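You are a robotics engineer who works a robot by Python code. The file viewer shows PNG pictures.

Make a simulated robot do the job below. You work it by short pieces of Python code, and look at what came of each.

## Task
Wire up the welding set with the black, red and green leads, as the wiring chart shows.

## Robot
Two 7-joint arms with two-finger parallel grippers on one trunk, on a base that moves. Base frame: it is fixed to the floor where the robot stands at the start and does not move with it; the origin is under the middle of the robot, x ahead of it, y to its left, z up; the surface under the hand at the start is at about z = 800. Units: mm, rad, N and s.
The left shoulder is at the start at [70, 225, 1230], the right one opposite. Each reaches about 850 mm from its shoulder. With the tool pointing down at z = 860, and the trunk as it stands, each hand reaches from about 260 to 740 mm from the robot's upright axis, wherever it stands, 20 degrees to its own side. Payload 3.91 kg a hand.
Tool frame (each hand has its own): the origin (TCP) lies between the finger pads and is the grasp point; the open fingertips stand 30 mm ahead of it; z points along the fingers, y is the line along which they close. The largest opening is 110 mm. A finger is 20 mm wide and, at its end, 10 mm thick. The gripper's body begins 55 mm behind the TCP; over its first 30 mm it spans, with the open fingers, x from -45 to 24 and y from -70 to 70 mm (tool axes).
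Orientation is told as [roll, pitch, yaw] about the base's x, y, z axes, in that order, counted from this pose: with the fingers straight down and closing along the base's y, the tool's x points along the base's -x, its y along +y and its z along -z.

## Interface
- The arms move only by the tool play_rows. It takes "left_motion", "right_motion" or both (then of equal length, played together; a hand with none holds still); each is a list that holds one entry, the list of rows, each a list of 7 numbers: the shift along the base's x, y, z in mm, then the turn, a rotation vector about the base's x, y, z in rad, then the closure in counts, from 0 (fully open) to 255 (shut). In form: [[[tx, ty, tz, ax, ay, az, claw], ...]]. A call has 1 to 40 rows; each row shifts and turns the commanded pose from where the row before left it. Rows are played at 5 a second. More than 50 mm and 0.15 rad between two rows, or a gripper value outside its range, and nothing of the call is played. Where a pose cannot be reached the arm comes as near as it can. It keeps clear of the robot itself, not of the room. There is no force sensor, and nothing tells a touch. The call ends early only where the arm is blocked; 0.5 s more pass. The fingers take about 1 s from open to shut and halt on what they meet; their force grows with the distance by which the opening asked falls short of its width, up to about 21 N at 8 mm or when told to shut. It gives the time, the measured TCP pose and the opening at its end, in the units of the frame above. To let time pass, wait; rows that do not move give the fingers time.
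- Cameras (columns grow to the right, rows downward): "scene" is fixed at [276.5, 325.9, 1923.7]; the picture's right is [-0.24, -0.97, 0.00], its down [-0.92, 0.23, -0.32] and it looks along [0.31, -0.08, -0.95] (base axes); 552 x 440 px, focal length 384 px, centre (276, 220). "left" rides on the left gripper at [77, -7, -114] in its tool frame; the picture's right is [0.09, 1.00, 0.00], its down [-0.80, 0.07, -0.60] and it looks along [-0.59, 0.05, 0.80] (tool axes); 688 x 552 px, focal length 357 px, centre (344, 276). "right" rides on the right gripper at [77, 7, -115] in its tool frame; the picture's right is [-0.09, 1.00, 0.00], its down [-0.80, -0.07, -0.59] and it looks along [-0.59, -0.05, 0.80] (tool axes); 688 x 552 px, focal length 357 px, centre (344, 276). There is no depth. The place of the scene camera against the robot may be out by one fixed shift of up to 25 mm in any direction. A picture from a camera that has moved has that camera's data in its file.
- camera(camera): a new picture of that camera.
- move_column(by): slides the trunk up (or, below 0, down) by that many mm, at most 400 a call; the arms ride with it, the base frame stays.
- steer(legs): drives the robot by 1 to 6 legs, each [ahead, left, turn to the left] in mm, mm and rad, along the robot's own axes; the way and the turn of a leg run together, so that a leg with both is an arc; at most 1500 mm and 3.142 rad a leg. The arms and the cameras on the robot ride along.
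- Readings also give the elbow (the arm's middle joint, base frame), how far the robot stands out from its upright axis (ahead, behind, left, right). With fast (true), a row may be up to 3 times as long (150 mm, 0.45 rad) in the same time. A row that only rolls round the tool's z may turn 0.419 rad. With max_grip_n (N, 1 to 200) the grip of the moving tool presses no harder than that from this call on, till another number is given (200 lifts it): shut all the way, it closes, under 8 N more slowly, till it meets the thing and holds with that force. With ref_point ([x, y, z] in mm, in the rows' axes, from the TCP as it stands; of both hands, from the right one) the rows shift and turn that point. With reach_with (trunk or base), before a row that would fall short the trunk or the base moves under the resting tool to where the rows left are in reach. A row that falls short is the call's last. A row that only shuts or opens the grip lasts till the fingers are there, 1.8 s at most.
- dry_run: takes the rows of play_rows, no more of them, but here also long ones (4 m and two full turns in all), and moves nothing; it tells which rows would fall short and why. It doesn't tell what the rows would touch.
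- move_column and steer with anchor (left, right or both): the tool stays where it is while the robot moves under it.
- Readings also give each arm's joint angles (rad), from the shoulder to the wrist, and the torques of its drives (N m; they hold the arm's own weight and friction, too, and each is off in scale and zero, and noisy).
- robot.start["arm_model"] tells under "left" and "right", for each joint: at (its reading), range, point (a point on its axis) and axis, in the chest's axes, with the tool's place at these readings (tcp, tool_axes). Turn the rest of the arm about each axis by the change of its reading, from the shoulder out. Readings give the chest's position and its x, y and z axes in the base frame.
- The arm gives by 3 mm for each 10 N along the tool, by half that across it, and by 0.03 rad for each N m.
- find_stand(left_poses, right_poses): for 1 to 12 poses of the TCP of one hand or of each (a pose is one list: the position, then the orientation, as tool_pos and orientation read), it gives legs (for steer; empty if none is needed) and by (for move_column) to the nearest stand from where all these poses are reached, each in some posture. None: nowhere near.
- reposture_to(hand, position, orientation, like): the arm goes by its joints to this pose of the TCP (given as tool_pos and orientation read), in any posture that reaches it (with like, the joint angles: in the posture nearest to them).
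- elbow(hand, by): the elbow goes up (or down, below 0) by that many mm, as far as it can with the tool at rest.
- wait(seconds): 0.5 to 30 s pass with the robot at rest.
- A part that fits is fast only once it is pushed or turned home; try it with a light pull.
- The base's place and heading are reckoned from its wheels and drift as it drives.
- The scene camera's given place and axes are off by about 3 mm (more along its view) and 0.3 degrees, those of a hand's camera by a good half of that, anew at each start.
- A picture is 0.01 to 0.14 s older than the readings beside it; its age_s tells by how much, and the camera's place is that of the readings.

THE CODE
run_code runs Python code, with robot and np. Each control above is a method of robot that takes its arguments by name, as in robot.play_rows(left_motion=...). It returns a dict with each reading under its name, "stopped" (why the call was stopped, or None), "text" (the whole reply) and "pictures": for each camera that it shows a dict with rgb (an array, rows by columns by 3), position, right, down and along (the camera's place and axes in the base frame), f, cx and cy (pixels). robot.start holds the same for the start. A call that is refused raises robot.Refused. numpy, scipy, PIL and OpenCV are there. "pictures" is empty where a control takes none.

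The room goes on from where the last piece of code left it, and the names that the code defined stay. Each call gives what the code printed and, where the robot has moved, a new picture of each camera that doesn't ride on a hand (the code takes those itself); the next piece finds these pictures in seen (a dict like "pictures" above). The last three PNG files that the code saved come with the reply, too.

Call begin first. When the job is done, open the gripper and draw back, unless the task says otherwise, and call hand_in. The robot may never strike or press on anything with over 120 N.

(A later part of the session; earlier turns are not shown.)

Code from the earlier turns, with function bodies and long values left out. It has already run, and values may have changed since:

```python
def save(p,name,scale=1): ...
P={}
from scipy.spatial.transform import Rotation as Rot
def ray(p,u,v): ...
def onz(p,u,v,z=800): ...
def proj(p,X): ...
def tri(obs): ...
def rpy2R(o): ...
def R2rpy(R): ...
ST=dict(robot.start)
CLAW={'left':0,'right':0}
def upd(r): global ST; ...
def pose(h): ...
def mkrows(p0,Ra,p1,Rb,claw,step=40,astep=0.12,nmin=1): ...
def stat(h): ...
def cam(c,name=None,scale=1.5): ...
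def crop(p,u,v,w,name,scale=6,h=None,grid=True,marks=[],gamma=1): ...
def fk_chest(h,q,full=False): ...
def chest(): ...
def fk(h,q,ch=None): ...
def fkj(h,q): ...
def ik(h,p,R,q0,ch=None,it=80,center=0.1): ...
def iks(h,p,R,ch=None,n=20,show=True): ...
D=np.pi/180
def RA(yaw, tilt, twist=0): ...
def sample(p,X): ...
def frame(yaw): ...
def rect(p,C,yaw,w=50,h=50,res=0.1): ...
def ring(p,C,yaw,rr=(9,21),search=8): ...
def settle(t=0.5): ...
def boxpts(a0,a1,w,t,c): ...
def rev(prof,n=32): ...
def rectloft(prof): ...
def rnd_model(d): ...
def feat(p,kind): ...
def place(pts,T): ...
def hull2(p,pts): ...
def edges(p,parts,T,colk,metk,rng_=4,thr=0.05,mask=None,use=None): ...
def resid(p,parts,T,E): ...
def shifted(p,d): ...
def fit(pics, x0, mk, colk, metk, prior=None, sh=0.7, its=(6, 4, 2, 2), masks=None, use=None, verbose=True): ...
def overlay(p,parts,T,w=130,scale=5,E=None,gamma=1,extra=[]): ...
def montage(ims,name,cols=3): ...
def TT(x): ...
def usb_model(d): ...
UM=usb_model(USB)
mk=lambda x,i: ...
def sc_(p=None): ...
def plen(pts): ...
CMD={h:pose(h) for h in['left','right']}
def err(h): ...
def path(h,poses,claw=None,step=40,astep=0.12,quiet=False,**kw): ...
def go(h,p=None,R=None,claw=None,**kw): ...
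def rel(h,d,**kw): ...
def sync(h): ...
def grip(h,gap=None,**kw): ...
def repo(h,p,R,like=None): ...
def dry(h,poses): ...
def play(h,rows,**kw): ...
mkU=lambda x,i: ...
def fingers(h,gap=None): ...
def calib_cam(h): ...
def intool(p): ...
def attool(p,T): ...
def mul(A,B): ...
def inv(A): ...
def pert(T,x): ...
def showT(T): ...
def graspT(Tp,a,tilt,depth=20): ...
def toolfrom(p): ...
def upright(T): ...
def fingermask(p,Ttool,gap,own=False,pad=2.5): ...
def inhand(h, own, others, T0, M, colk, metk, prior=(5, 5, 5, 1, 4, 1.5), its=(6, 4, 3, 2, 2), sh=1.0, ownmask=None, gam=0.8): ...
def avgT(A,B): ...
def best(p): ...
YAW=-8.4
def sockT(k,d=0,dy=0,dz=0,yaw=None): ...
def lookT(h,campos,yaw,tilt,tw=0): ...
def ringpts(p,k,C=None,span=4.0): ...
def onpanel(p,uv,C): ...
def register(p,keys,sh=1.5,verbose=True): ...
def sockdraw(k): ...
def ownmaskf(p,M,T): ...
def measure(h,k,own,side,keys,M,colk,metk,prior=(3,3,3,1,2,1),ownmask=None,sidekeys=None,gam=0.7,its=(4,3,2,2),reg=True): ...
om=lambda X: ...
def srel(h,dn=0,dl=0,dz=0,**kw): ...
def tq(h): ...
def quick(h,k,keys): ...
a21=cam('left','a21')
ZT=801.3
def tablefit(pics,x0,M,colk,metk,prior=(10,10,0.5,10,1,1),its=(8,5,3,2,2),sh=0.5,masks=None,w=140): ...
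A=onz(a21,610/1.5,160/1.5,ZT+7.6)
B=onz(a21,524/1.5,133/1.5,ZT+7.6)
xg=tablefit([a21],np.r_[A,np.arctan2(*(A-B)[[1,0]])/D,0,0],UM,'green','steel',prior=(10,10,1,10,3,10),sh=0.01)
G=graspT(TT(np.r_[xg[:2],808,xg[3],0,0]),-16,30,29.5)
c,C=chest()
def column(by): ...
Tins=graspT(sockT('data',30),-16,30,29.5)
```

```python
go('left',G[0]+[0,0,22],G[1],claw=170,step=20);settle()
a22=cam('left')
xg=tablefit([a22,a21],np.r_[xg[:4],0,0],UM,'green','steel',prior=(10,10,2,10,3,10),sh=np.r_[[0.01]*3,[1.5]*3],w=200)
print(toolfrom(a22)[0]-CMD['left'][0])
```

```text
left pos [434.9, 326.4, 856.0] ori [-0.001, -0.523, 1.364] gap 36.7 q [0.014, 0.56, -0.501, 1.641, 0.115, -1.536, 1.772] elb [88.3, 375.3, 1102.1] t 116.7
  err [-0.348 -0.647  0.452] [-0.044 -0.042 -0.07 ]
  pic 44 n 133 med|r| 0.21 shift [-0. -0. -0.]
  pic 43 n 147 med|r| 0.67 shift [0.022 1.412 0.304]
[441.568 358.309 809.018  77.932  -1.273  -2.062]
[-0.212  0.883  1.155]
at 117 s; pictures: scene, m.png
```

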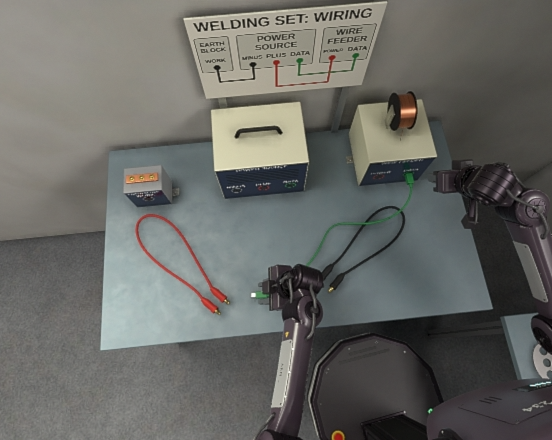

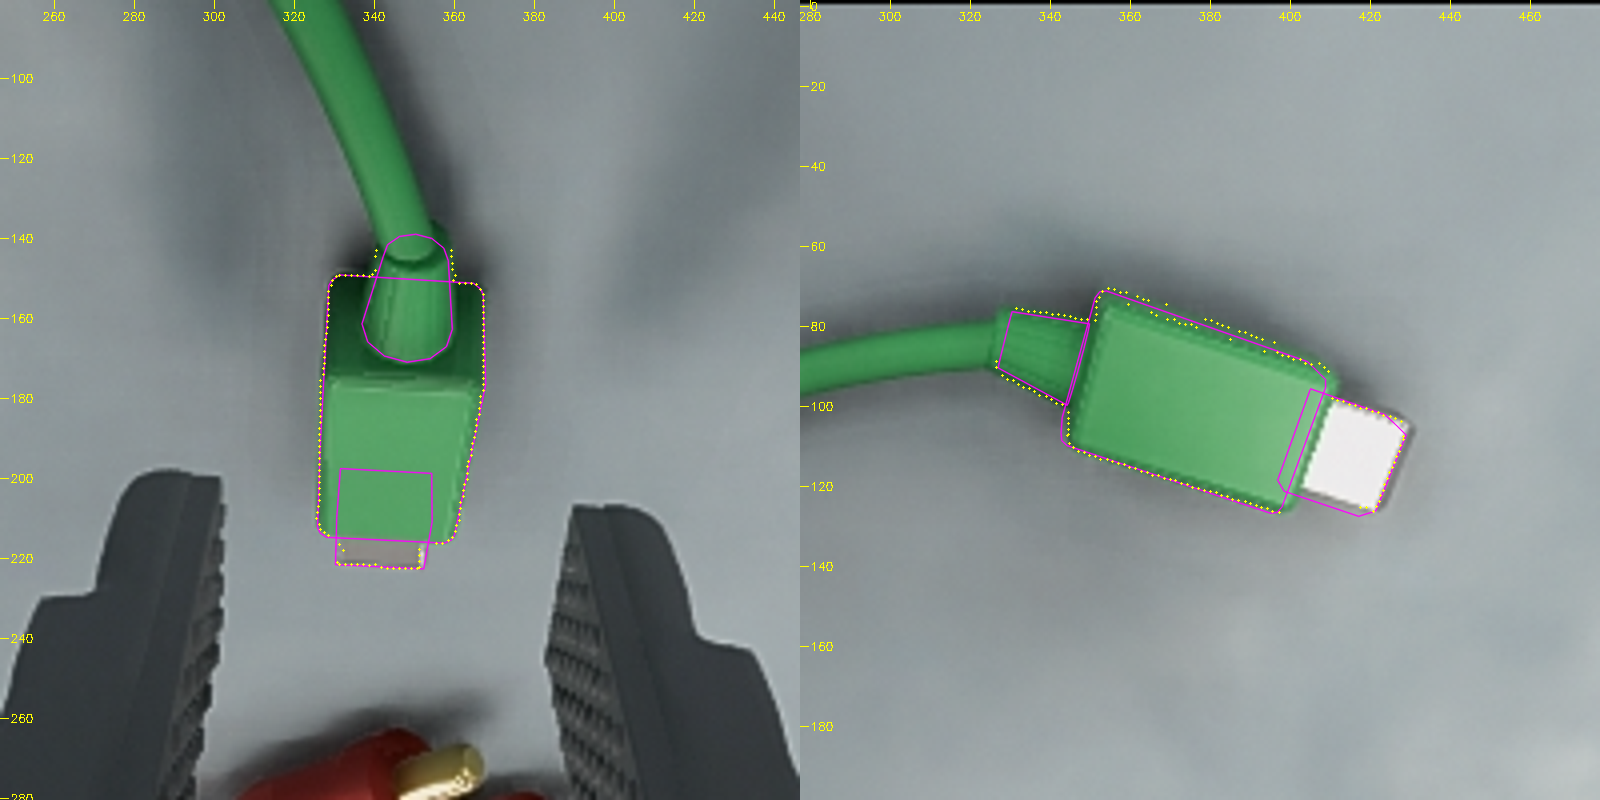

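```python
go('left',G[0]+[0,0.3,-0.8],G[1],step=8);settle();a23=cam('left')
grip('left',None);a24=cam('left')
rel('left',[5,-10,50],step=15);settle();a25=cam('left')
montage([crop(p,344,220,160,None,3) for p in(a23,a24,a25)],'m2')
T0=mul(inv(toolfrom(a23)),TT(np.r_[xg[:4],0,0]))
TH=inhand('left',a25,[],T0,UM,'green','steel',prior=(1.5,2,1.5,1,1.5,1.5))
```

```text
left pos [435.6, 327.6, 833.1] ori [0.002, -0.523, 1.361] gap 36.7 q [0.031, 0.546, -0.534, 1.566, 0.127, -1.482, 1.784] elb [96.6, 370.9, 1097.5] t 118.1
  err [0.352 0.253 0.352] [-0.013  0.104 -0.156]
left gap 17.0
left pos [439.8, 318.2, 882.8] ori [0.003, -0.521, 1.36] gap 17.0 q [0.03, 0.56, -0.492, 1.707, 0.126, -1.614, 1.744] elb [93.1, 377.1, 1100.1] t 121.1
  err [-0.448  0.853  0.052] [-0.115  0.177 -0.185]
crop None origin 264 140 scale 3
crop None origin 264 140 scale 3
crop None origin 264 140 scale 3
  pic 47 n 126 med|r| 0.30 shift [-0.  0.  0.]
[-2.112 -0.285  0.298 -0.516 -0.683  0.188]
in tool [-13.701   0.301  36.18 ] axis [-0.873 -0.001  0.488] tilt 29.2 w [0.004 1.    0.008]
at 122 s; pictures: scene, m2.png, m.png
```

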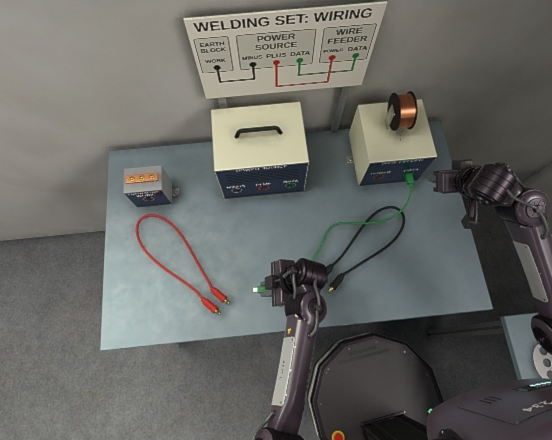

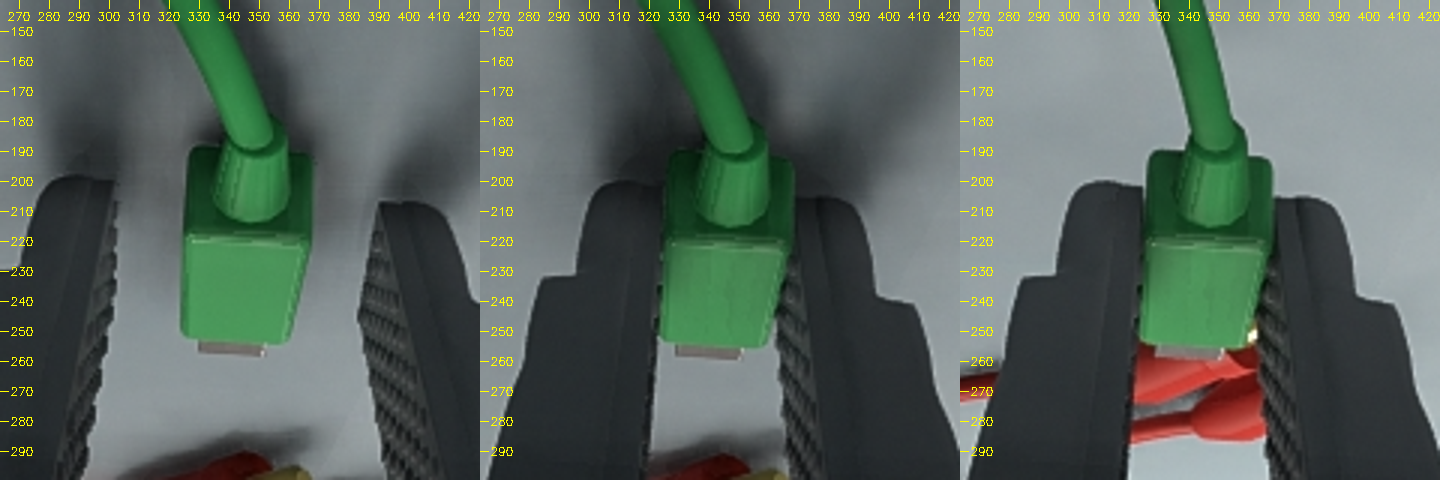

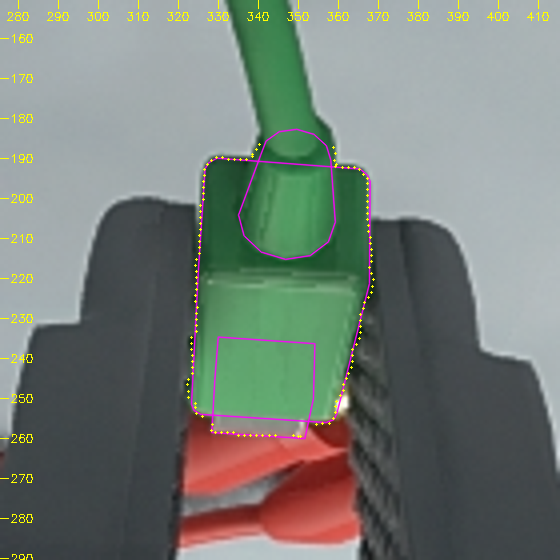

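```python
Tpre=mul(sockT('data',30),inv(TH));print(Tpre[0])
W=[([480,280,890],RA(45,30)),([570,230,890],RA(5,30)),Tpre]
r=dry('left',W)
if 'every row' in r['text']:
    path('left',W,step=25);settle()
T=lookT('right',[545,-35,895],52,58)
W=[([590,-60,990],RA(20,40)),T]
r=dry('right',W)
a26=cam('left','a26')
```

```text
[666.441 191.767 884.085]
every row is in reach
left pos [665.5, 192.0, 884.3] ori [0.009, -0.515, -0.152] gap 17.2 q [0.592, 0.33, -0.541, 1.026, -0.56, -0.803, 0.848] elb [241.4, 310.7, 1132.5] t 125.4
  err [-0.941  0.233  0.215] [-0.123 -0.275 -0.09 ]
every row is in reach
at 126 s; pictures: scene, a26.png
```

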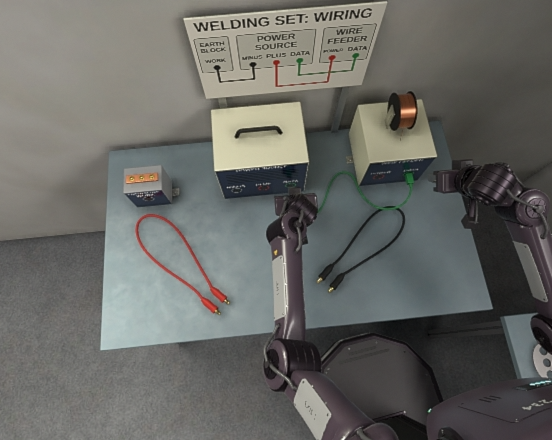

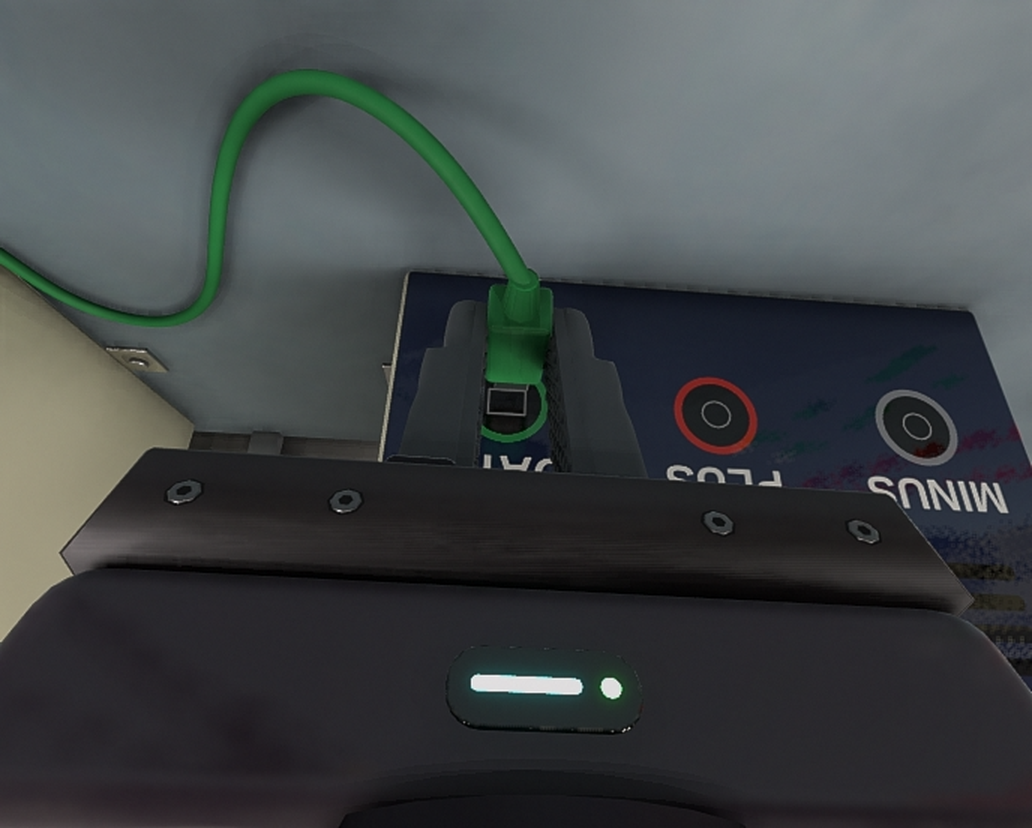

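```python
path('right',W,claw=250);settle()
a26=cam('left');b11=cam('right','b11')
T,Tt=measure('left','data',a26,b11,['data','plus','minus'],UM,'green',None,ownmask=lambda X:(X[:,1]>188)&(X[:,1]<250),sidekeys=['data'])
```

```text
right pos [634.6, 68.0, 898.8] ori [0.001, -1.011, 0.904] gap 2.0 q [0.585, 0.094, -0.744, 0.901, -0.459, -0.141, 0.333] elb [251.2, -239.2, 1120.2] t 128.6
  err [-1.08  -1.695 -0.559] [-0.039  0.07  -0.156]
  reg left [ 1.016  0.414 -0.297] {'data': 40, 'plus': 90, 'minus': 90} med 0.13
  reg right [ 0.277 -0.577 -0.786] {'data': 13} med 0.05
  dx [ 1.385 -0.076 -1.722 -0.011  0.822  0.084] [94, 52]
   model face [-29.333   1.426  -0.036] tip [-15.933   1.423   0.01 ] yaw -0.0 pitch -0.2 roll -0.1
   fit face [-27.942   1.347  -1.753] tip [-14.543   1.363  -1.9  ] yaw 0.1 pitch 0.6 roll -0.1
at 129 s; pictures: scene, b11.png, m.png
```

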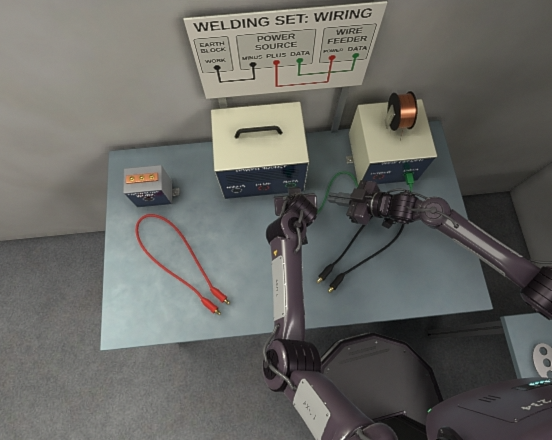

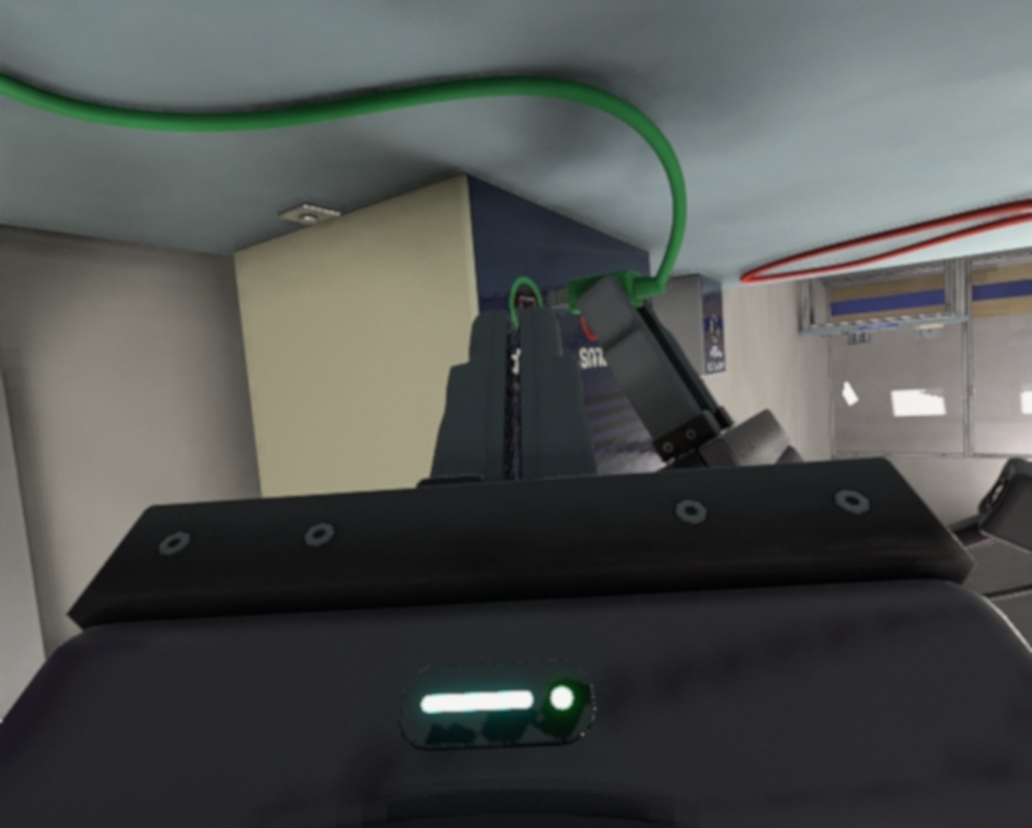

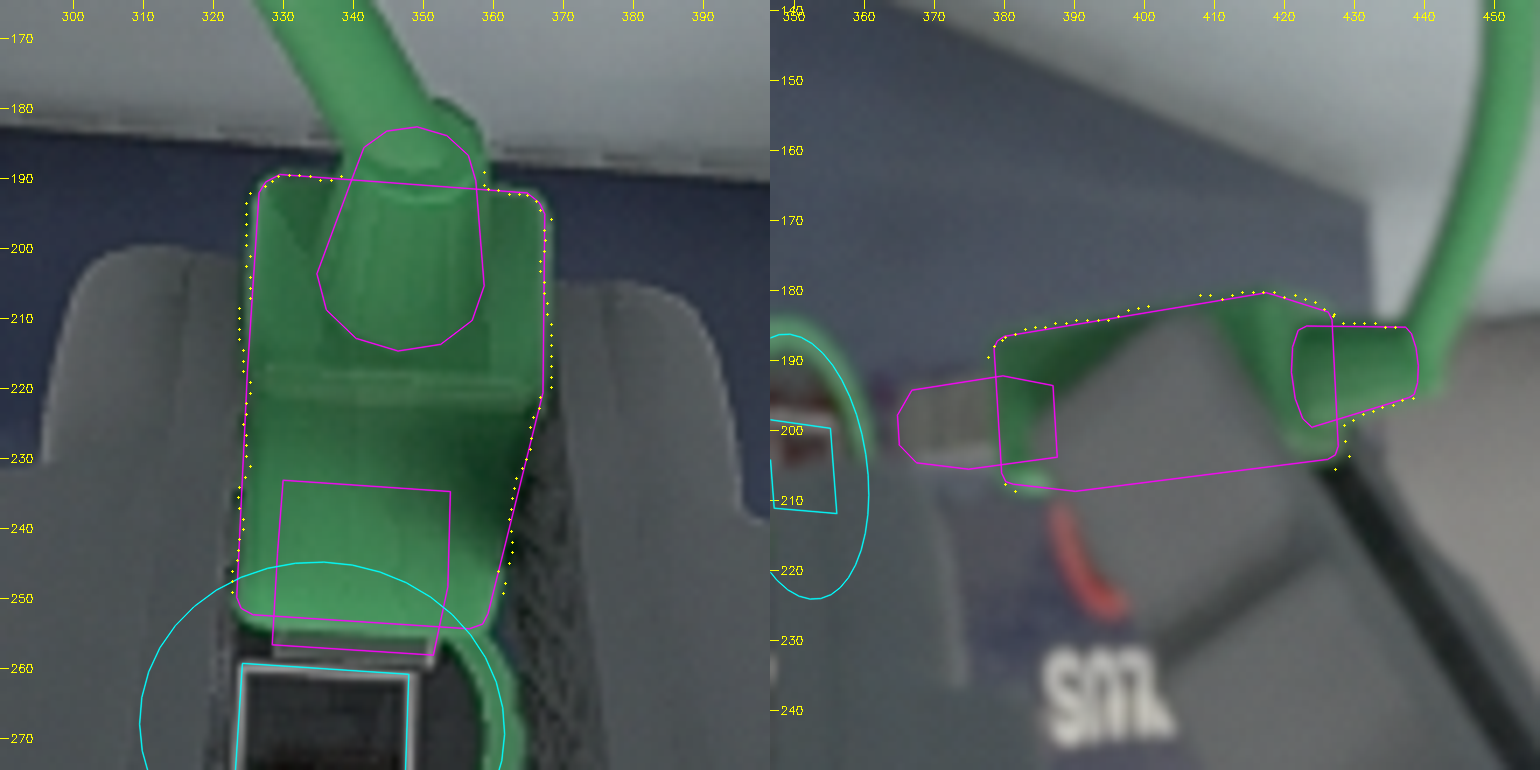

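```python
go('right',*lookT('right',[548,-30,895],52,66),quiet=True)
srel('left',7,-1.4,0.5,step=4);settle()
a27=cam('left');b12=cam('right')
T,Tt=measure('left','data',a27,b12,['data','plus','minus'],UM,'green',None,ownmask=lambda X:(X[:,1]>188)&(X[:,1]<242),sidekeys=['data'])
```

```text
reg left [ 0.978 -0.957 -0.887] {'data': 24, 'plus': 90, 'minus': 90} med 0.10
  reg right [-1.09  -1.282 -0.037] {'data': 40} med 0.11
  dx [ 1.585  0.054 -1.819  0.113  0.572  0.21 ] [84, 54]
   model face [-21.902  -0.224   0.809] tip [-8.502 -0.243  0.848] yaw -0.1 pitch -0.2 roll -0.1
   fit face [-20.312  -0.174  -1.005] tip [-6.913 -0.144 -1.1  ] yaw 0.1 pitch 0.4 roll 0.0
at 131 s; pictures: scene, m.png
```

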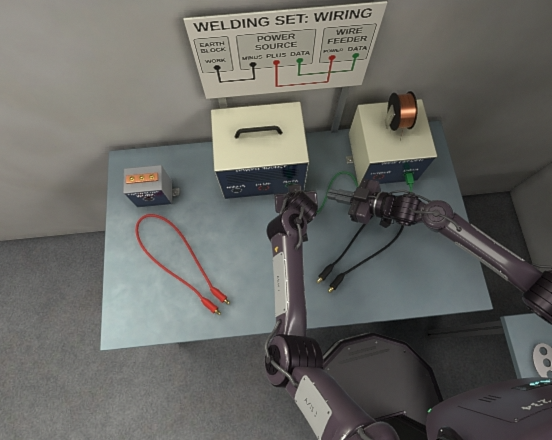

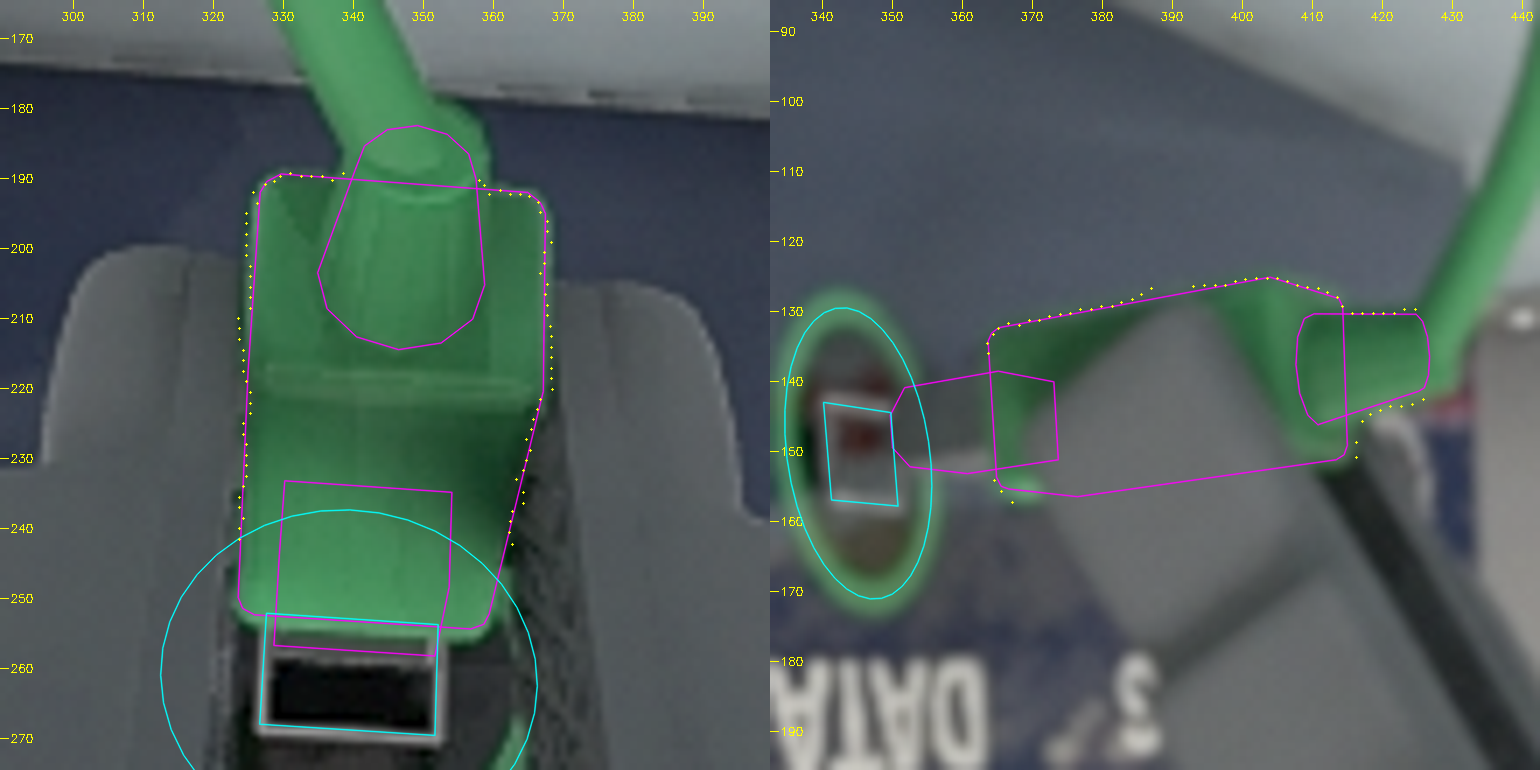

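```python
TH=mul(inv(Tt),T)
keys=['data','plus','minus']
srel('left',4,0.2,0.7,step=4);settle()
p,q=quick('left','data',keys);print('face',q,'err',err('left')[0],tq('left'))
for d in (4,4):
    srel('left',d,0,0,step=2);settle()
    p,q=quick('left','data',keys);print(d,'face',q,'err',err('left')[0],tq('left'))
b13=cam('right')
T,Tt=measure('left','data',p,b13,keys,UM,'green',None,ownmask=lambda X:(X[:,1]>188)&(X[:,1]<225),sidekeys=['data'])
```

```text
face [-17.93    0.211  -0.429] err [-1.048  2.127  0.115] [18.09  1.83  3.83  7.76  0.67  0.34  0.08]
4 face [-12.082  -0.123  -0.095] err [-0.205  1.411  0.015] [17.99  2.36  3.75  7.85  0.64  0.36  0.09]
4 face [-9.916  0.153  0.087] err [-1.062  1.695  0.515] [18.97  1.2   3.74  7.95  0.91  0.67  0.1 ]
  reg left [ 0.635 -0.316  0.132] {'data': 22, 'plus': 90, 'minus': 90} med 0.18
  reg right [-1.024 -1.161 -0.062] {'data': 31} med 0.09
  dx [ 0.532  0.045  0.028 -0.116 -0.925 -0.094] [61, 48]
   model face [-9.916  0.153  0.087] tip [ 3.483  0.197 -0.026] yaw 0.2 pitch 0.5 roll -0.0
   fit face [-9.384  0.2    0.111] tip [4.016 0.222 0.213] yaw 0.1 pitch -0.4 roll -0.1
at 136 s; pictures: scene, m.png
```

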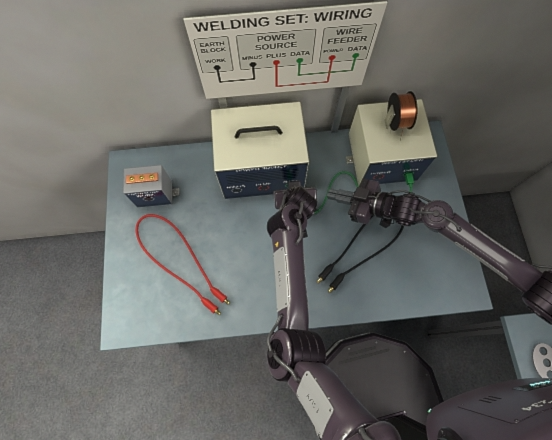

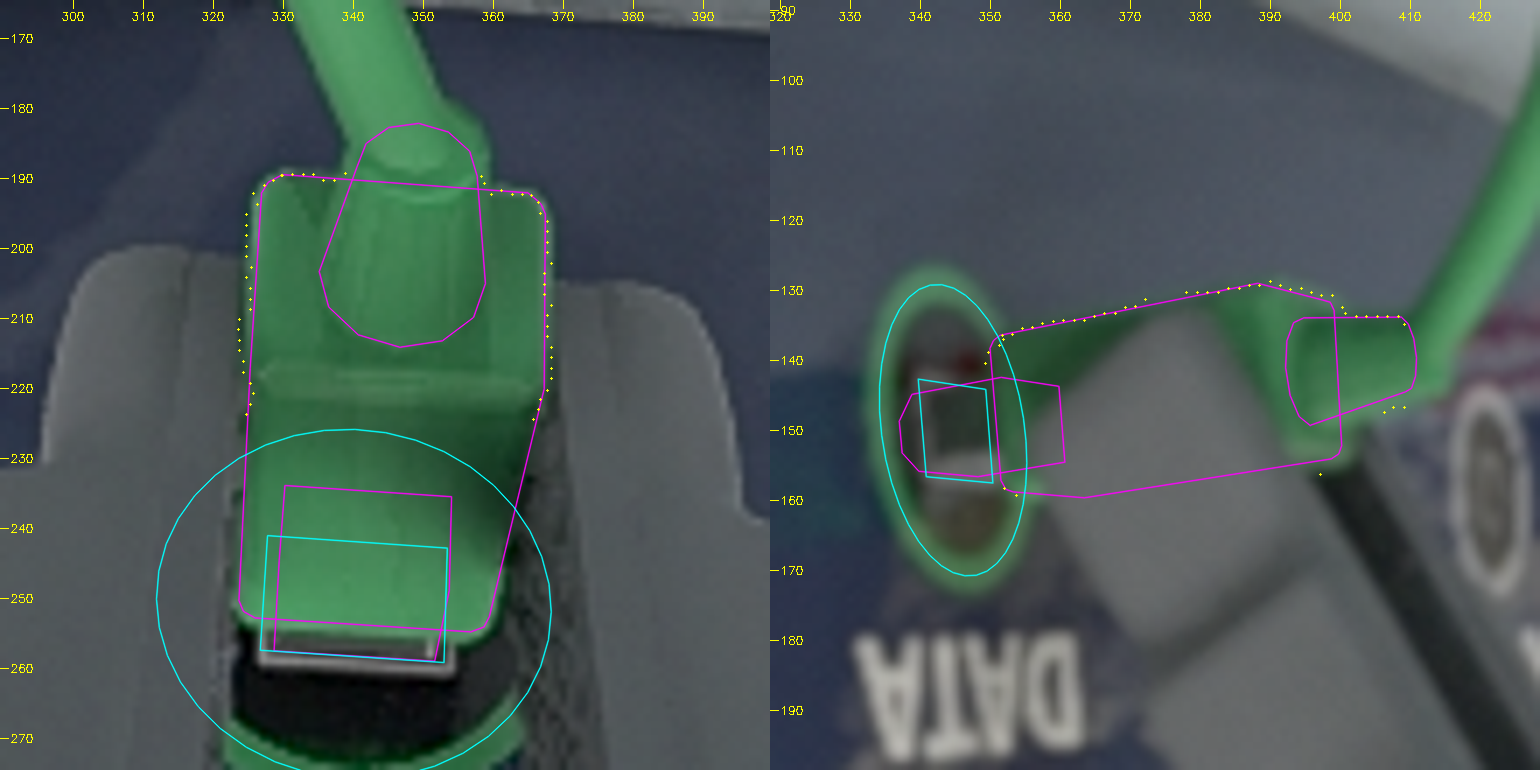

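```python
for d in (4,3,2,2,2):
    srel('left',d,0,0,step=2);settle()
    p,q=quick('left','data',keys);print(d,'face',q,'err',err('left')[0],tq('left'))
b13=cam('right')
T,Tt=measure('left','data',p,b13,keys,UM,'green',None,ownmask=lambda X:(X[:,1]>188)&(X[:,1]<215),sidekeys=['data'])
```

```text
4 face [-6.853  0.14  -0.122] err [-3.519  1.38  -0.885] [19.76  1.06  3.91  8.28  1.01  0.82  0.08]
3 face [-5.955  0.054  0.155] err [-2.987  0.918  0.915] [20.91  0.14  3.8   8.71  1.34  1.3   0.07]
2 face [-4.779  0.192  0.094] err [-5.166  1.71  -0.185] [22.17  0.61  4.32  8.48  1.88  1.45  0.08]
2 face [-0.629  0.16  -0.078] err [-3.344  2.202  0.215] [21.42  0.43  3.87  9.25  1.45  1.42  0.08]
2 face [-0.114  0.303 -0.168] err [-5.023  2.395  0.315] [23.09  0.21  4.32  9.16  1.81  1.56  0.03]
  reg left [-0.051 -1.242  0.042] {'data': 26, 'plus': 90, 'minus': 90} med 0.13
  reg right [-0.161 -0.645  0.213] {'data': 29} med 0.09
  dx [-0.834 -0.102  0.461  0.103 -0.386  0.314] [46, 52]
   model face [-0.114  0.303 -0.168] tip [13.284  0.351 -0.394] yaw 0.2 pitch 1.0 roll 0.2
   fit face [-0.94   0.196  0.307] tip [12.459  0.318  0.172] yaw 0.5 pitch 0.6 roll 0.3
at 141 s; pictures: scene, m.png
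```

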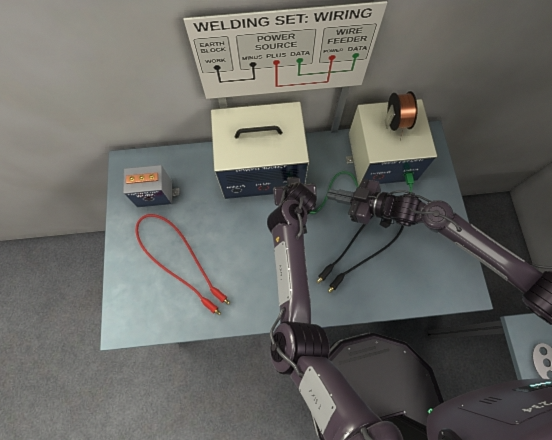

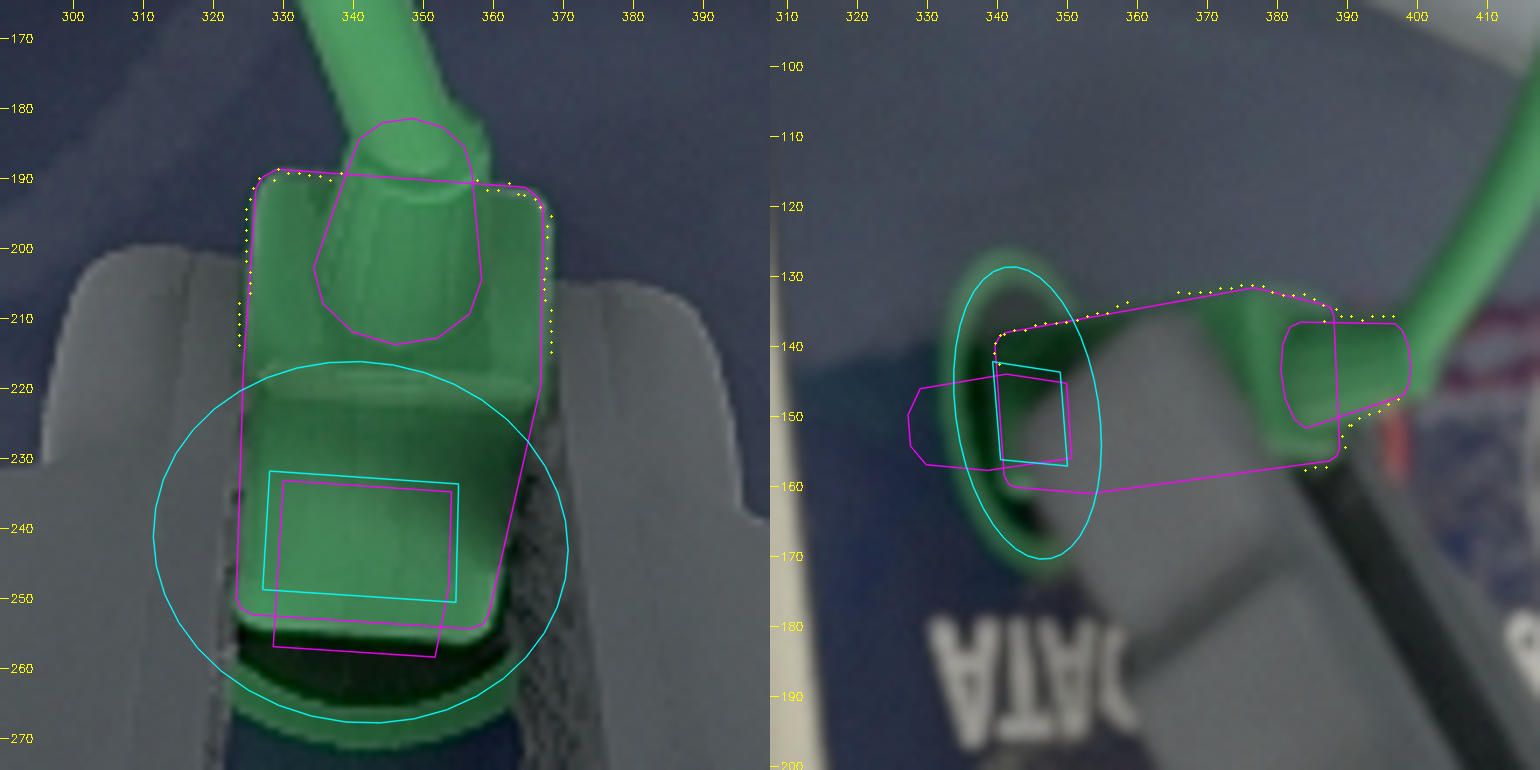

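```python
def seq(h,k,keys,ds):
    for d in ds:
        n,l,z=frame(YAW);play(h,mkrows(np.zeros(3),np.eye(3),d*n,np.eye(3),CLAW[h],2));settle()
        p,q=quick(h,k,keys);print(d,'face',q,'err',err(h)[0],tq(h))
    return p,q
p,q=seq('left','data',keys,(2,-5,-2,-1.5,1.5))
```

```text
2 face [-0.121  0.289 -0.173] err [-6.901  2.687  0.315] [23.47  0.22  4.22  9.16  2.17  1.97  0.04]
-5 face [-0.138  0.271 -0.123] err [-2.055  1.956  0.115] [20.8   0.96  3.82  8.76  1.31  1.13  0.05]
-2 face [-0.164  0.256 -0.105] err [-0.176  1.764  0.115] [19.83  1.52  3.91  9.09  0.87  0.68  0.07]
-1.5 face [ 0.412  0.473 -0.263] err [ 1.208  1.545 -0.085] [17.38  1.64  3.16  8.33  0.15  0.21  0.09]
1.5 face [-0.516  0.151  0.036] err [-0.176  1.764  0.015] [20.44  1.15  3.89  8.15  0.78  0.62  0.07]
at 146 s; pictures: scene
```

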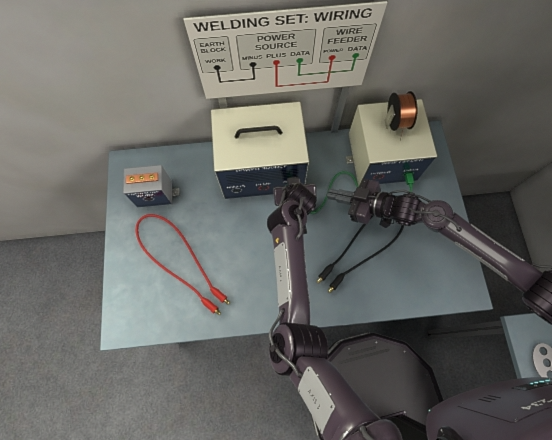

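```python
grip('left',40)
go('left',CMD['left'][0]-70*CMD['left'][1][:,2],step=15);settle()
b14=cam('right');crop(b14,360,150,140,'c',6,h=100,gamma=0.7)
path('right',[([560,0,980],RA(40,45)),([500,-150,1020],RA(0,25))],claw=160)
path('left',[([560,330,1000],RA(-8,25)),([480,600,1020],RA(0,15))]);settle()
sc1=sc_();save(sc1,'sc.png',2)
```

```text
left gap 39.9
left pos [660.3, 191.2, 946.3] ori [0.011, -0.51, -0.152] gap 39.9 q [0.565, 0.344, -0.407, 1.222, -0.75, -0.97, 0.946] elb [239.4, 317.7, 1129.7] t 148.9
  err [ 1.212  0.151 -0.077] [ 0.019 -0.007 -0.033]
crop c origin 290 100 scale 6
right pos [498.3, -151.4, 1020.1] ori [0.0, -0.44, -0.003] gap 41.3 q [0.108, -0.068, 0.03, 1.934, -1.161, -1.632, 1.114] elb [121.8, -204.9, 1064.3] t 152.7
  err [-1.7 -1.4  0.1] [-0.    -0.21  -0.172]
left pos [480.4, 599.6, 1017.8] ori [-0.002, -0.259, 0.003] gap 39.9 q [0.48, 1.215, -0.3, 1.103, -1.347, -0.279, 1.164] elb [139.5, 504.0, 1274.3] t 156.5
  err [ 0.4 -0.4 -2.2] [-0.111  0.16   0.142]
at 157 s; pictures: scene, c.png, sc.png
```

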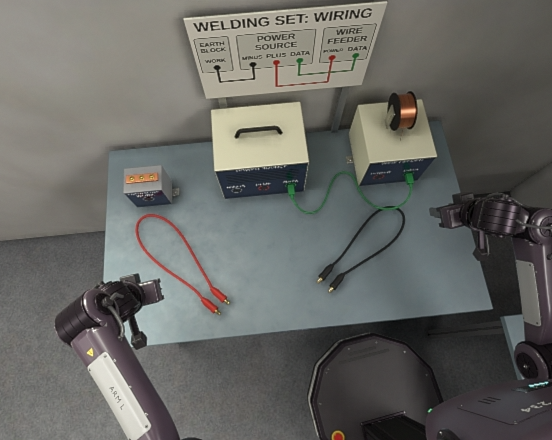

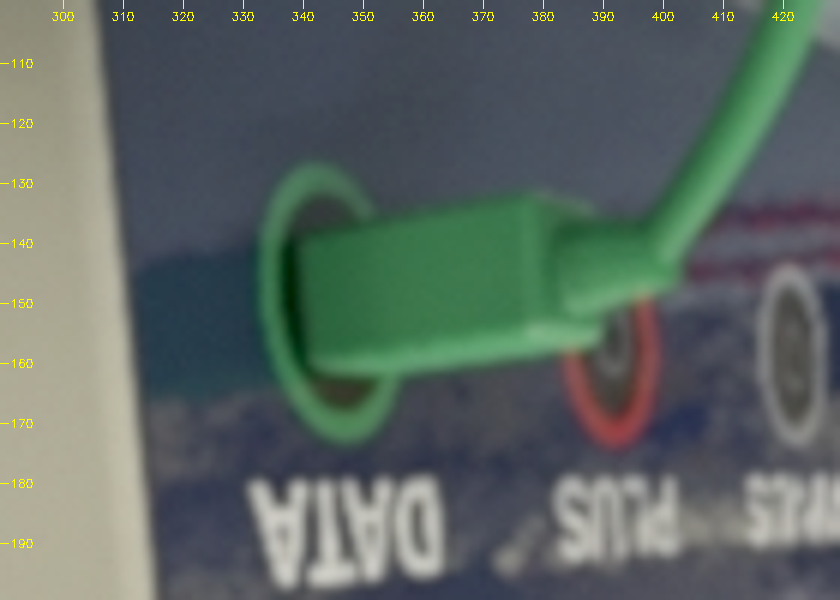

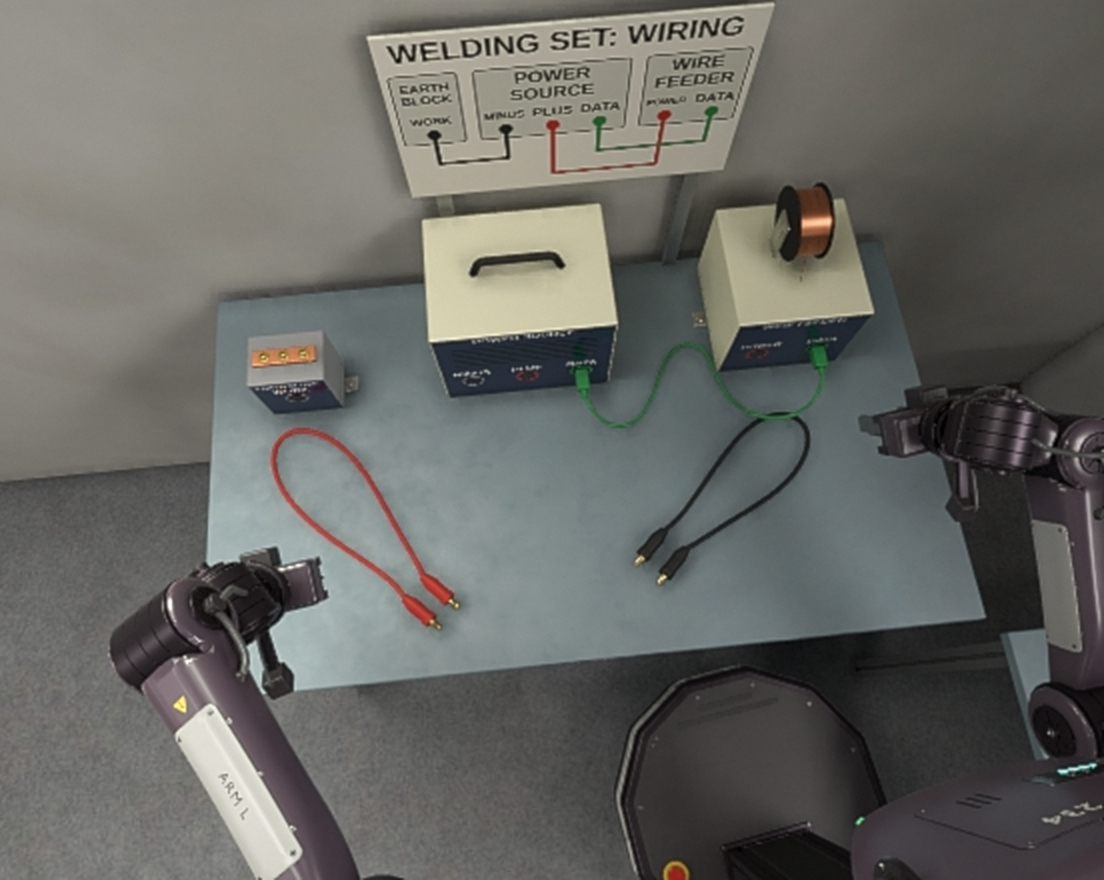

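```python
def rg(face,hd,tilt=25,a=-24.5,zc=810.7):
    depth=(800+2+30*np.cos(tilt*D)+10*np.sin(tilt*D)-zc)/np.cos(tilt*D)
    return graspT(TT([face[0],face[1],zc,hd,0,0]),a,tilt,depth)
for uv in((652,547),(674,565),(667,528),(689,546),(641,560),(662,579)): print(onz(sc1,uv[0]/2-.25,uv[1]/2-.25,812))
print('foot',onz(P['left'],714/1.5,140/1.5,30),onz(P['left'],830/1.5,198/1.5,30),onz(P['left'],245/1.5,15/1.5,30))
def chb(v,u=0,z=1360,yaw=-8.4):
    n,l,_=frame(YAW);Rz=Rot.from_euler('z',yaw*D).as_matrix();return n*u+l*v+[0,0,z]+Rz@[5,0,0],Rz
for name,ch in(('here',chest()),('v350',chb(350,-10))):
    print('==',name)
    for nm,h,T in(('B1','left',rg([446,165],128)),('B1','right',rg([446,165],128)),('R1','left',rg([449,444],-143)),('R2','right',rg([427,474],-143)),
                  ('minus','left',graspT(sockT('minus'),-24.5,25,25)),('minus','right',graspT(sockT('minus'),-24.5,25,25)),('work','left',graspT(sockT('work'),-24.5,25,25)),('power','right',graspT(sockT('power'),-24.5,25,25))):
        print(nm,h);s_=iks(h,*T,ch=ch,n=12,show=False)
        for a in s_[:3]: print('    ',np.round(a[0],2),'%.2f'%a[1],np.round(a[2]))
```

```text
[454.173 147.651 812.   ]
[421.729 124.6   812.   ]
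[475.5   118.736 812.   ]
[442.634  95.72  812.   ]
[440.033 168.189 812.   ]
[406.865 146.889 812.   ]
foot [431.075 739.479  30.   ] [ 526.245 1045.552   30.   ] [ 296.782 -239.127   30.   ]
== here
B1 left
     [ 0.53 -0.05 -0.25  0.79 -1.14 -1.78 -2.66] 0.22 [ 239.  204. 1110.]
     [ 0.41  0.02 -0.64  1.04  0.44 -1.8   2.32] 0.21 [ 204.  219. 1089.]
     [ 1.12 -0.06 -1.94  0.54 -1.44 -0.05 -1.78] 0.02 [ 337.  188. 1223.]
B1 right
R1 left
     [ 0.76  0.44  0.44  0.28 -0.38 -1.56 -2.72] 0.24 [ 268.  360. 1175.]
     [ 0.81  0.36  0.41  0.26  0.4  -1.55  2.87] 0.14 [ 284.  339. 1179.]
R2 right
minus left
     [ 0.86  0.18  0.26  0.39 -0.16 -0.86 -0.32] 0.35 [ 307.  283. 1182.]
     [ 0.93  0.08  0.6   0.36  0.25 -0.83 -0.88] 0.32 [ 320.  260. 1193.]
     [ 1.2   0.27 -2.29  0.23 -0.41  0.49  2.02] 0.20 [ 339.  292. 1239.]
minus right
work left
power right
     [ 1.08  0.12 -1.46  0.72 -0.8  -0.59  2.04] 0.52 [ 336. -240. 1218.]
     [ 0.56 -0.22 -0.28  0.85  0.45 -1.    0.06] 0.18 [ 241. -152. 1121.]
== v350
B1 left
B1 right
     [ 1.15  0.44 -1.86  1.03 -1.06  0.33 -0.2 ] 0.40 [ 314.  -33. 1241.]
     [ 0.38 -0.16 -0.06  0.98  1.17 -1.8   2.84] 0.16 [ 215.  143. 1093.]
     [ 1.35 -0.32  2.41  1.01  1.12  0.28  1.55] 0.08 [ 367.  153. 1283.]
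R1 left
     [ 1.13  0.63 -1.85  1.25 -1.01  0.26 -0.17] 0.45 [ 393.  685. 1248.]
     [ 0.21 -0.07 -0.08  1.21  1.13 -1.89  2.89] 0.11 [ 224.  525. 1072.]
     [ 1.41 -0.31  2.46  1.24  1.06  0.22  1.37] 0.09 [ 414.  439. 1300.]
R2 right
minus left
     [ 1.07  0.21 -1.45  0.76 -0.76 -0.5   1.85] 0.61 [ 411.  561. 1220.]
     [ 0.75  0.16 -0.77  0.84 -0.54 -0.89  1.16] 0.56 [ 362.  560. 1153.]
     [ 0.57 -0.01 -0.4   0.91 -0.09 -1.04  0.47] 0.39 [ 319.  522. 1118.]
minus right
work left
     [ 1.19  0.63 -1.77  0.81 -0.62 -0.04  1.8 ] 0.77 [ 400.  684. 1263.]
     [ 0.54  0.14  0.26  0.9  -0.2  -1.02 -0.1 ] 0.54 [ 319.  579. 1116.]
     [ 0.6  -0.02  0.48  0.9   0.18 -1.03 -0.62] 0.38 [ 327.  534. 1123.]
power right
     [ 0.53  0.13  0.16  0.91 -0.21 -1.02 -0.  ] 0.53 [ 240.   48. 1115.]
     [ 0.85 -0.23  0.95  0.81  0.67 -0.76 -1.38] 0.17 [ 315.  132. 1174.]
at 157 s; pictures: none, as the robot has not moved
```

```python
def trace(h,face,hd,dyaw,k,ch,tilt=23):
    Tp_=rg(face,hd,tilt);Ts=graspT(sockT(k),-24.5,tilt,25);best_=None
    for seed in([1.1,0.5,-1.5,1.0,-0.8,-0.3,1.9],[0.55,0.1,-0.1,1.1,-0.3,-1.1,0.3],[0.6,-0.1,0.2,1.1,0.4,-1.1,-0.7]):
        q,e,m,_=ik(h,*Ts,seed,ch,it=30,center=0.2)
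        if e>1: continue
        mm=m;ok=True
        for s_ in np.linspace(0,1,9)[1:]:
            p=Ts[0]*(1-s_)+Tp_[0]*s_+[0,0,60*np.sin(np.pi*s_)];R=RA(YAW-dyaw*s_,tilt)
            q2,e,m,_=ik(h,p,R,q,ch,it=25,center=0.2)
            if e>1 or np.abs(q2-q).max()>1.2: ok=False;break
            q=q2;mm=min(mm,m)
        if ok and (best_ is None or mm>best_[0]): best_=(mm,q)
    return best_
jobs=[('B1',[454,148],125,-133.4,'minus'),('B2',[422,125],125,-133.4,'work'),('R1',[449,444],-143,134.6,'plus'),('R2',[427,474],-143,134.6,'power')]
import time;t0=time.time()
for nm,f,hd,dy,k in jobs:
    for h in('left','right'):
        out=[]
        for v in(0,150,300,400):
            for z in(1180,1260):
                b=trace(h,f,hd,dy,k,chb(v,-10 if v else 0,z))
                if b: out.append('v%d z%d m%.2f J6 %.1f'%(v,z,b[0],b[1][5]))
        print(nm,h,out)
print(time.time()-t0)
```

```text
B1 left []
B1 right ['v400 z1180 m0.20 J6 0.5', 'v400 z1260 m0.20 J6 0.4']
B2 left []
B2 right []
R1 left ['v0 z1180 m0.10 J6 0.7', 'v0 z1260 m0.23 J6 0.8', 'v150 z1180 m0.16 J6 0.5', 'v150 z1260 m0.28 J6 0.4', 'v300 z1180 m0.22 J6 0.4', 'v300 z1260 m0.36 J6 0.3', 'v400 z1180 m0.20 J6 0.4', 'v400 z1260 m0.28 J6 0.3']
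R1 right []
R2 left ['v0 z1180 m0.04 J6 0.7', 'v0 z1260 m0.19 J6 0.7']
R2 right []
6.972348690032959
at 157 s; pictures: none, as the robot has not moved
```

```python
go('left',[450,330,1070],RA(-8,15))
go('right',[460,-170,1070],RA(20,15))
r=upd(robot.steer(legs=[[45,397,0],[0,0,-8.4*D]]));print(r['text'])
settle()
for h in CMD: CMD[h]=pose(h)
```

```text
left pos [448.4, 332.3, 1069.0] ori [-0.005, -0.261, -0.134] gap 39.9 q [0.808, 1.293, -0.815, 2.012, -1.424, -0.29, 2.03] elb [148.7, 508.7, 1303.6] t 159.0
  err [-1.6  2.3 -1. ] [-0.268  0.083  0.248]
NOTE ["right hand out of reach, approached as far as the arm can: row 2 (row 2: the arm would meet the robot's body; short by 11.0 mm and 0.07 rad)"]
STOPPED None
Traceback (most recent call last):
  File "code58", line 3, in <module>
    go('right',[460,-170,1070],RA(20,15))
    ~~^^^^^^^^^^^^^^^^^^^^^^^^^^^^^^^^^^^
  File "code21", line 27, in go
    def go(h,p=None,R=None,claw=None,**kw): return path(h,[(p,R)],claw,**kw)
                                                   ~~~~^^^^^^^^^^^^^^^^^^^^^
  File "code21", line 23, in path
    r=play(h,rows,**kw)
  File "code24", line 12, in play
    print('STOPPED',r['stopped']);CMD[h]=pose(h);CLAW[h]=rows[-1][6];raise RuntimeError('move fell short')
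                                                                     ^^^^^^^^^^^^^^^^^^^^^^^^^^^^^^^^^^^^^
RuntimeError: move fell short
at 161 s; pictures: scene
```

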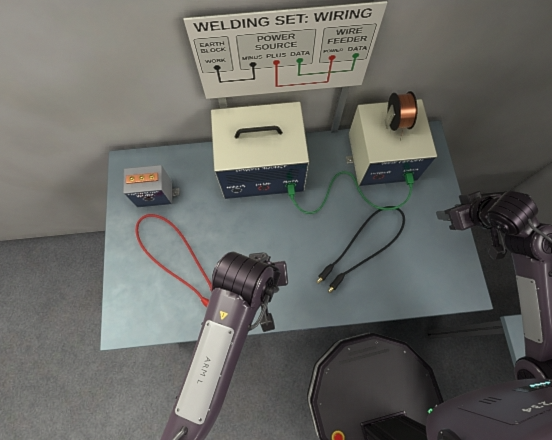

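```python
stat('right')
r=upd(robot.steer(legs=[[45,397,0],[0,0,-8.4*D]]));print(r['text'])
settle()
for h in CMD: CMD[h]=pose(h)
```

```text
right pos [487.5, -158.3, 1037.1] ori [-0.01, -0.381, 0.11] gap 41.3 q [0.028, -0.119, 0.007, 2.039, -0.609, -1.705, 0.456] elb [97.2, -190.7, 1062.4] t 161.4
t: 165.0
left_tool_pos: [534.9, 663.0, 1069.8]
left_orientation: [-0.002, -0.261, -0.275]
left_finger_gap: 39.9
left_joint angles: [0.808, 1.293, -0.813, 2.011, -1.426, -0.288, 2.03]
left_joint torques: [11.26, 7.59, 7.15, 0.99, 0.45, -0.18, 0.12]
left_elbow: [263.5, 880.2, 1303.3]
right_tool_pos: [503.9, 172.2, 1036.1]
right_orientation: [-0.011, -0.38, -0.029]
right_finger_gap: 41.3
right_joint angles: [0.024, -0.119, 0.007, 2.04, -0.609, -1.705, 0.454]
right_joint torques: [8.92, -1.98, -0.96, 7.5, 0.05, 0.38, -0.03]
right_elbow: [110.8, 196.5, 1064.1]
trunk travel left (down, up): [-855.0, 85.0]
robot x, y, heading: [44.8, 397.9, -0.141]
stands out: [508.0, 265.0, 587.0, 283.0]
chest position: [49.1, 399.4, 1360.4]
chest axes: [[0.99, -0.1409, -0.0025], [0.1409, 0.99, -0.0021], [0.0028, 0.0017, 1.0]]
at 165 s; pictures: scene
```

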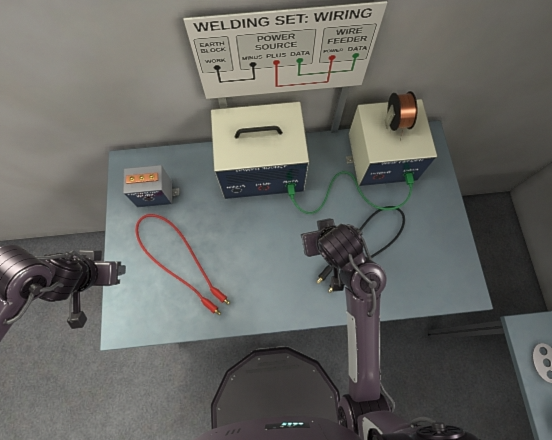

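```python
column(-100)
W=[([680,610,900],RA(-8,35))]
r=dry('left',W);path('left',W,claw=0);settle()
w1=cam('left','w1')
go('left',[690,570,905],RA(20,35));settle();w2=cam('left')
go('left',[690,620,905],RA(-35,30));settle();w3=cam('left','w3')
```

```text
None [49.5, 397.3, 1261.9]
every row is in reach
left pos [678.5, 611.0, 899.2] ori [0.007, -0.611, -0.143] gap 109.8 q [0.766, 0.998, -0.96, 1.639, -0.826, -0.616, 1.726] elb [308.9, 833.7, 1140.4] t 169.2
  err [-1.5  1.  -0.8] [ 0.324 -0.054  0.037]
left pos [689.9, 570.0, 906.4] ori [0.003, -0.61, 0.348] gap 109.8 q [0.799, 0.675, -0.852, 1.491, -1.129, -1.089, 2.262] elb [349.9, 759.7, 1100.0] t 171.2
  err [-0.1  0.   1.4] [0.115 0.095 0.037]
left pos [689.1, 621.5, 906.2] ori [-0.001, -0.522, -0.613] gap 109.8 q [0.864, 0.983, -0.944, 1.435, -0.991, -0.244, 1.257] elb [324.9, 828.0, 1153.4] t 174.0
  err [-0.9  1.5  1.2] [ 0.012  0.103 -0.151]
at 174 s; pictures: scene, w1.png, w3.png
```

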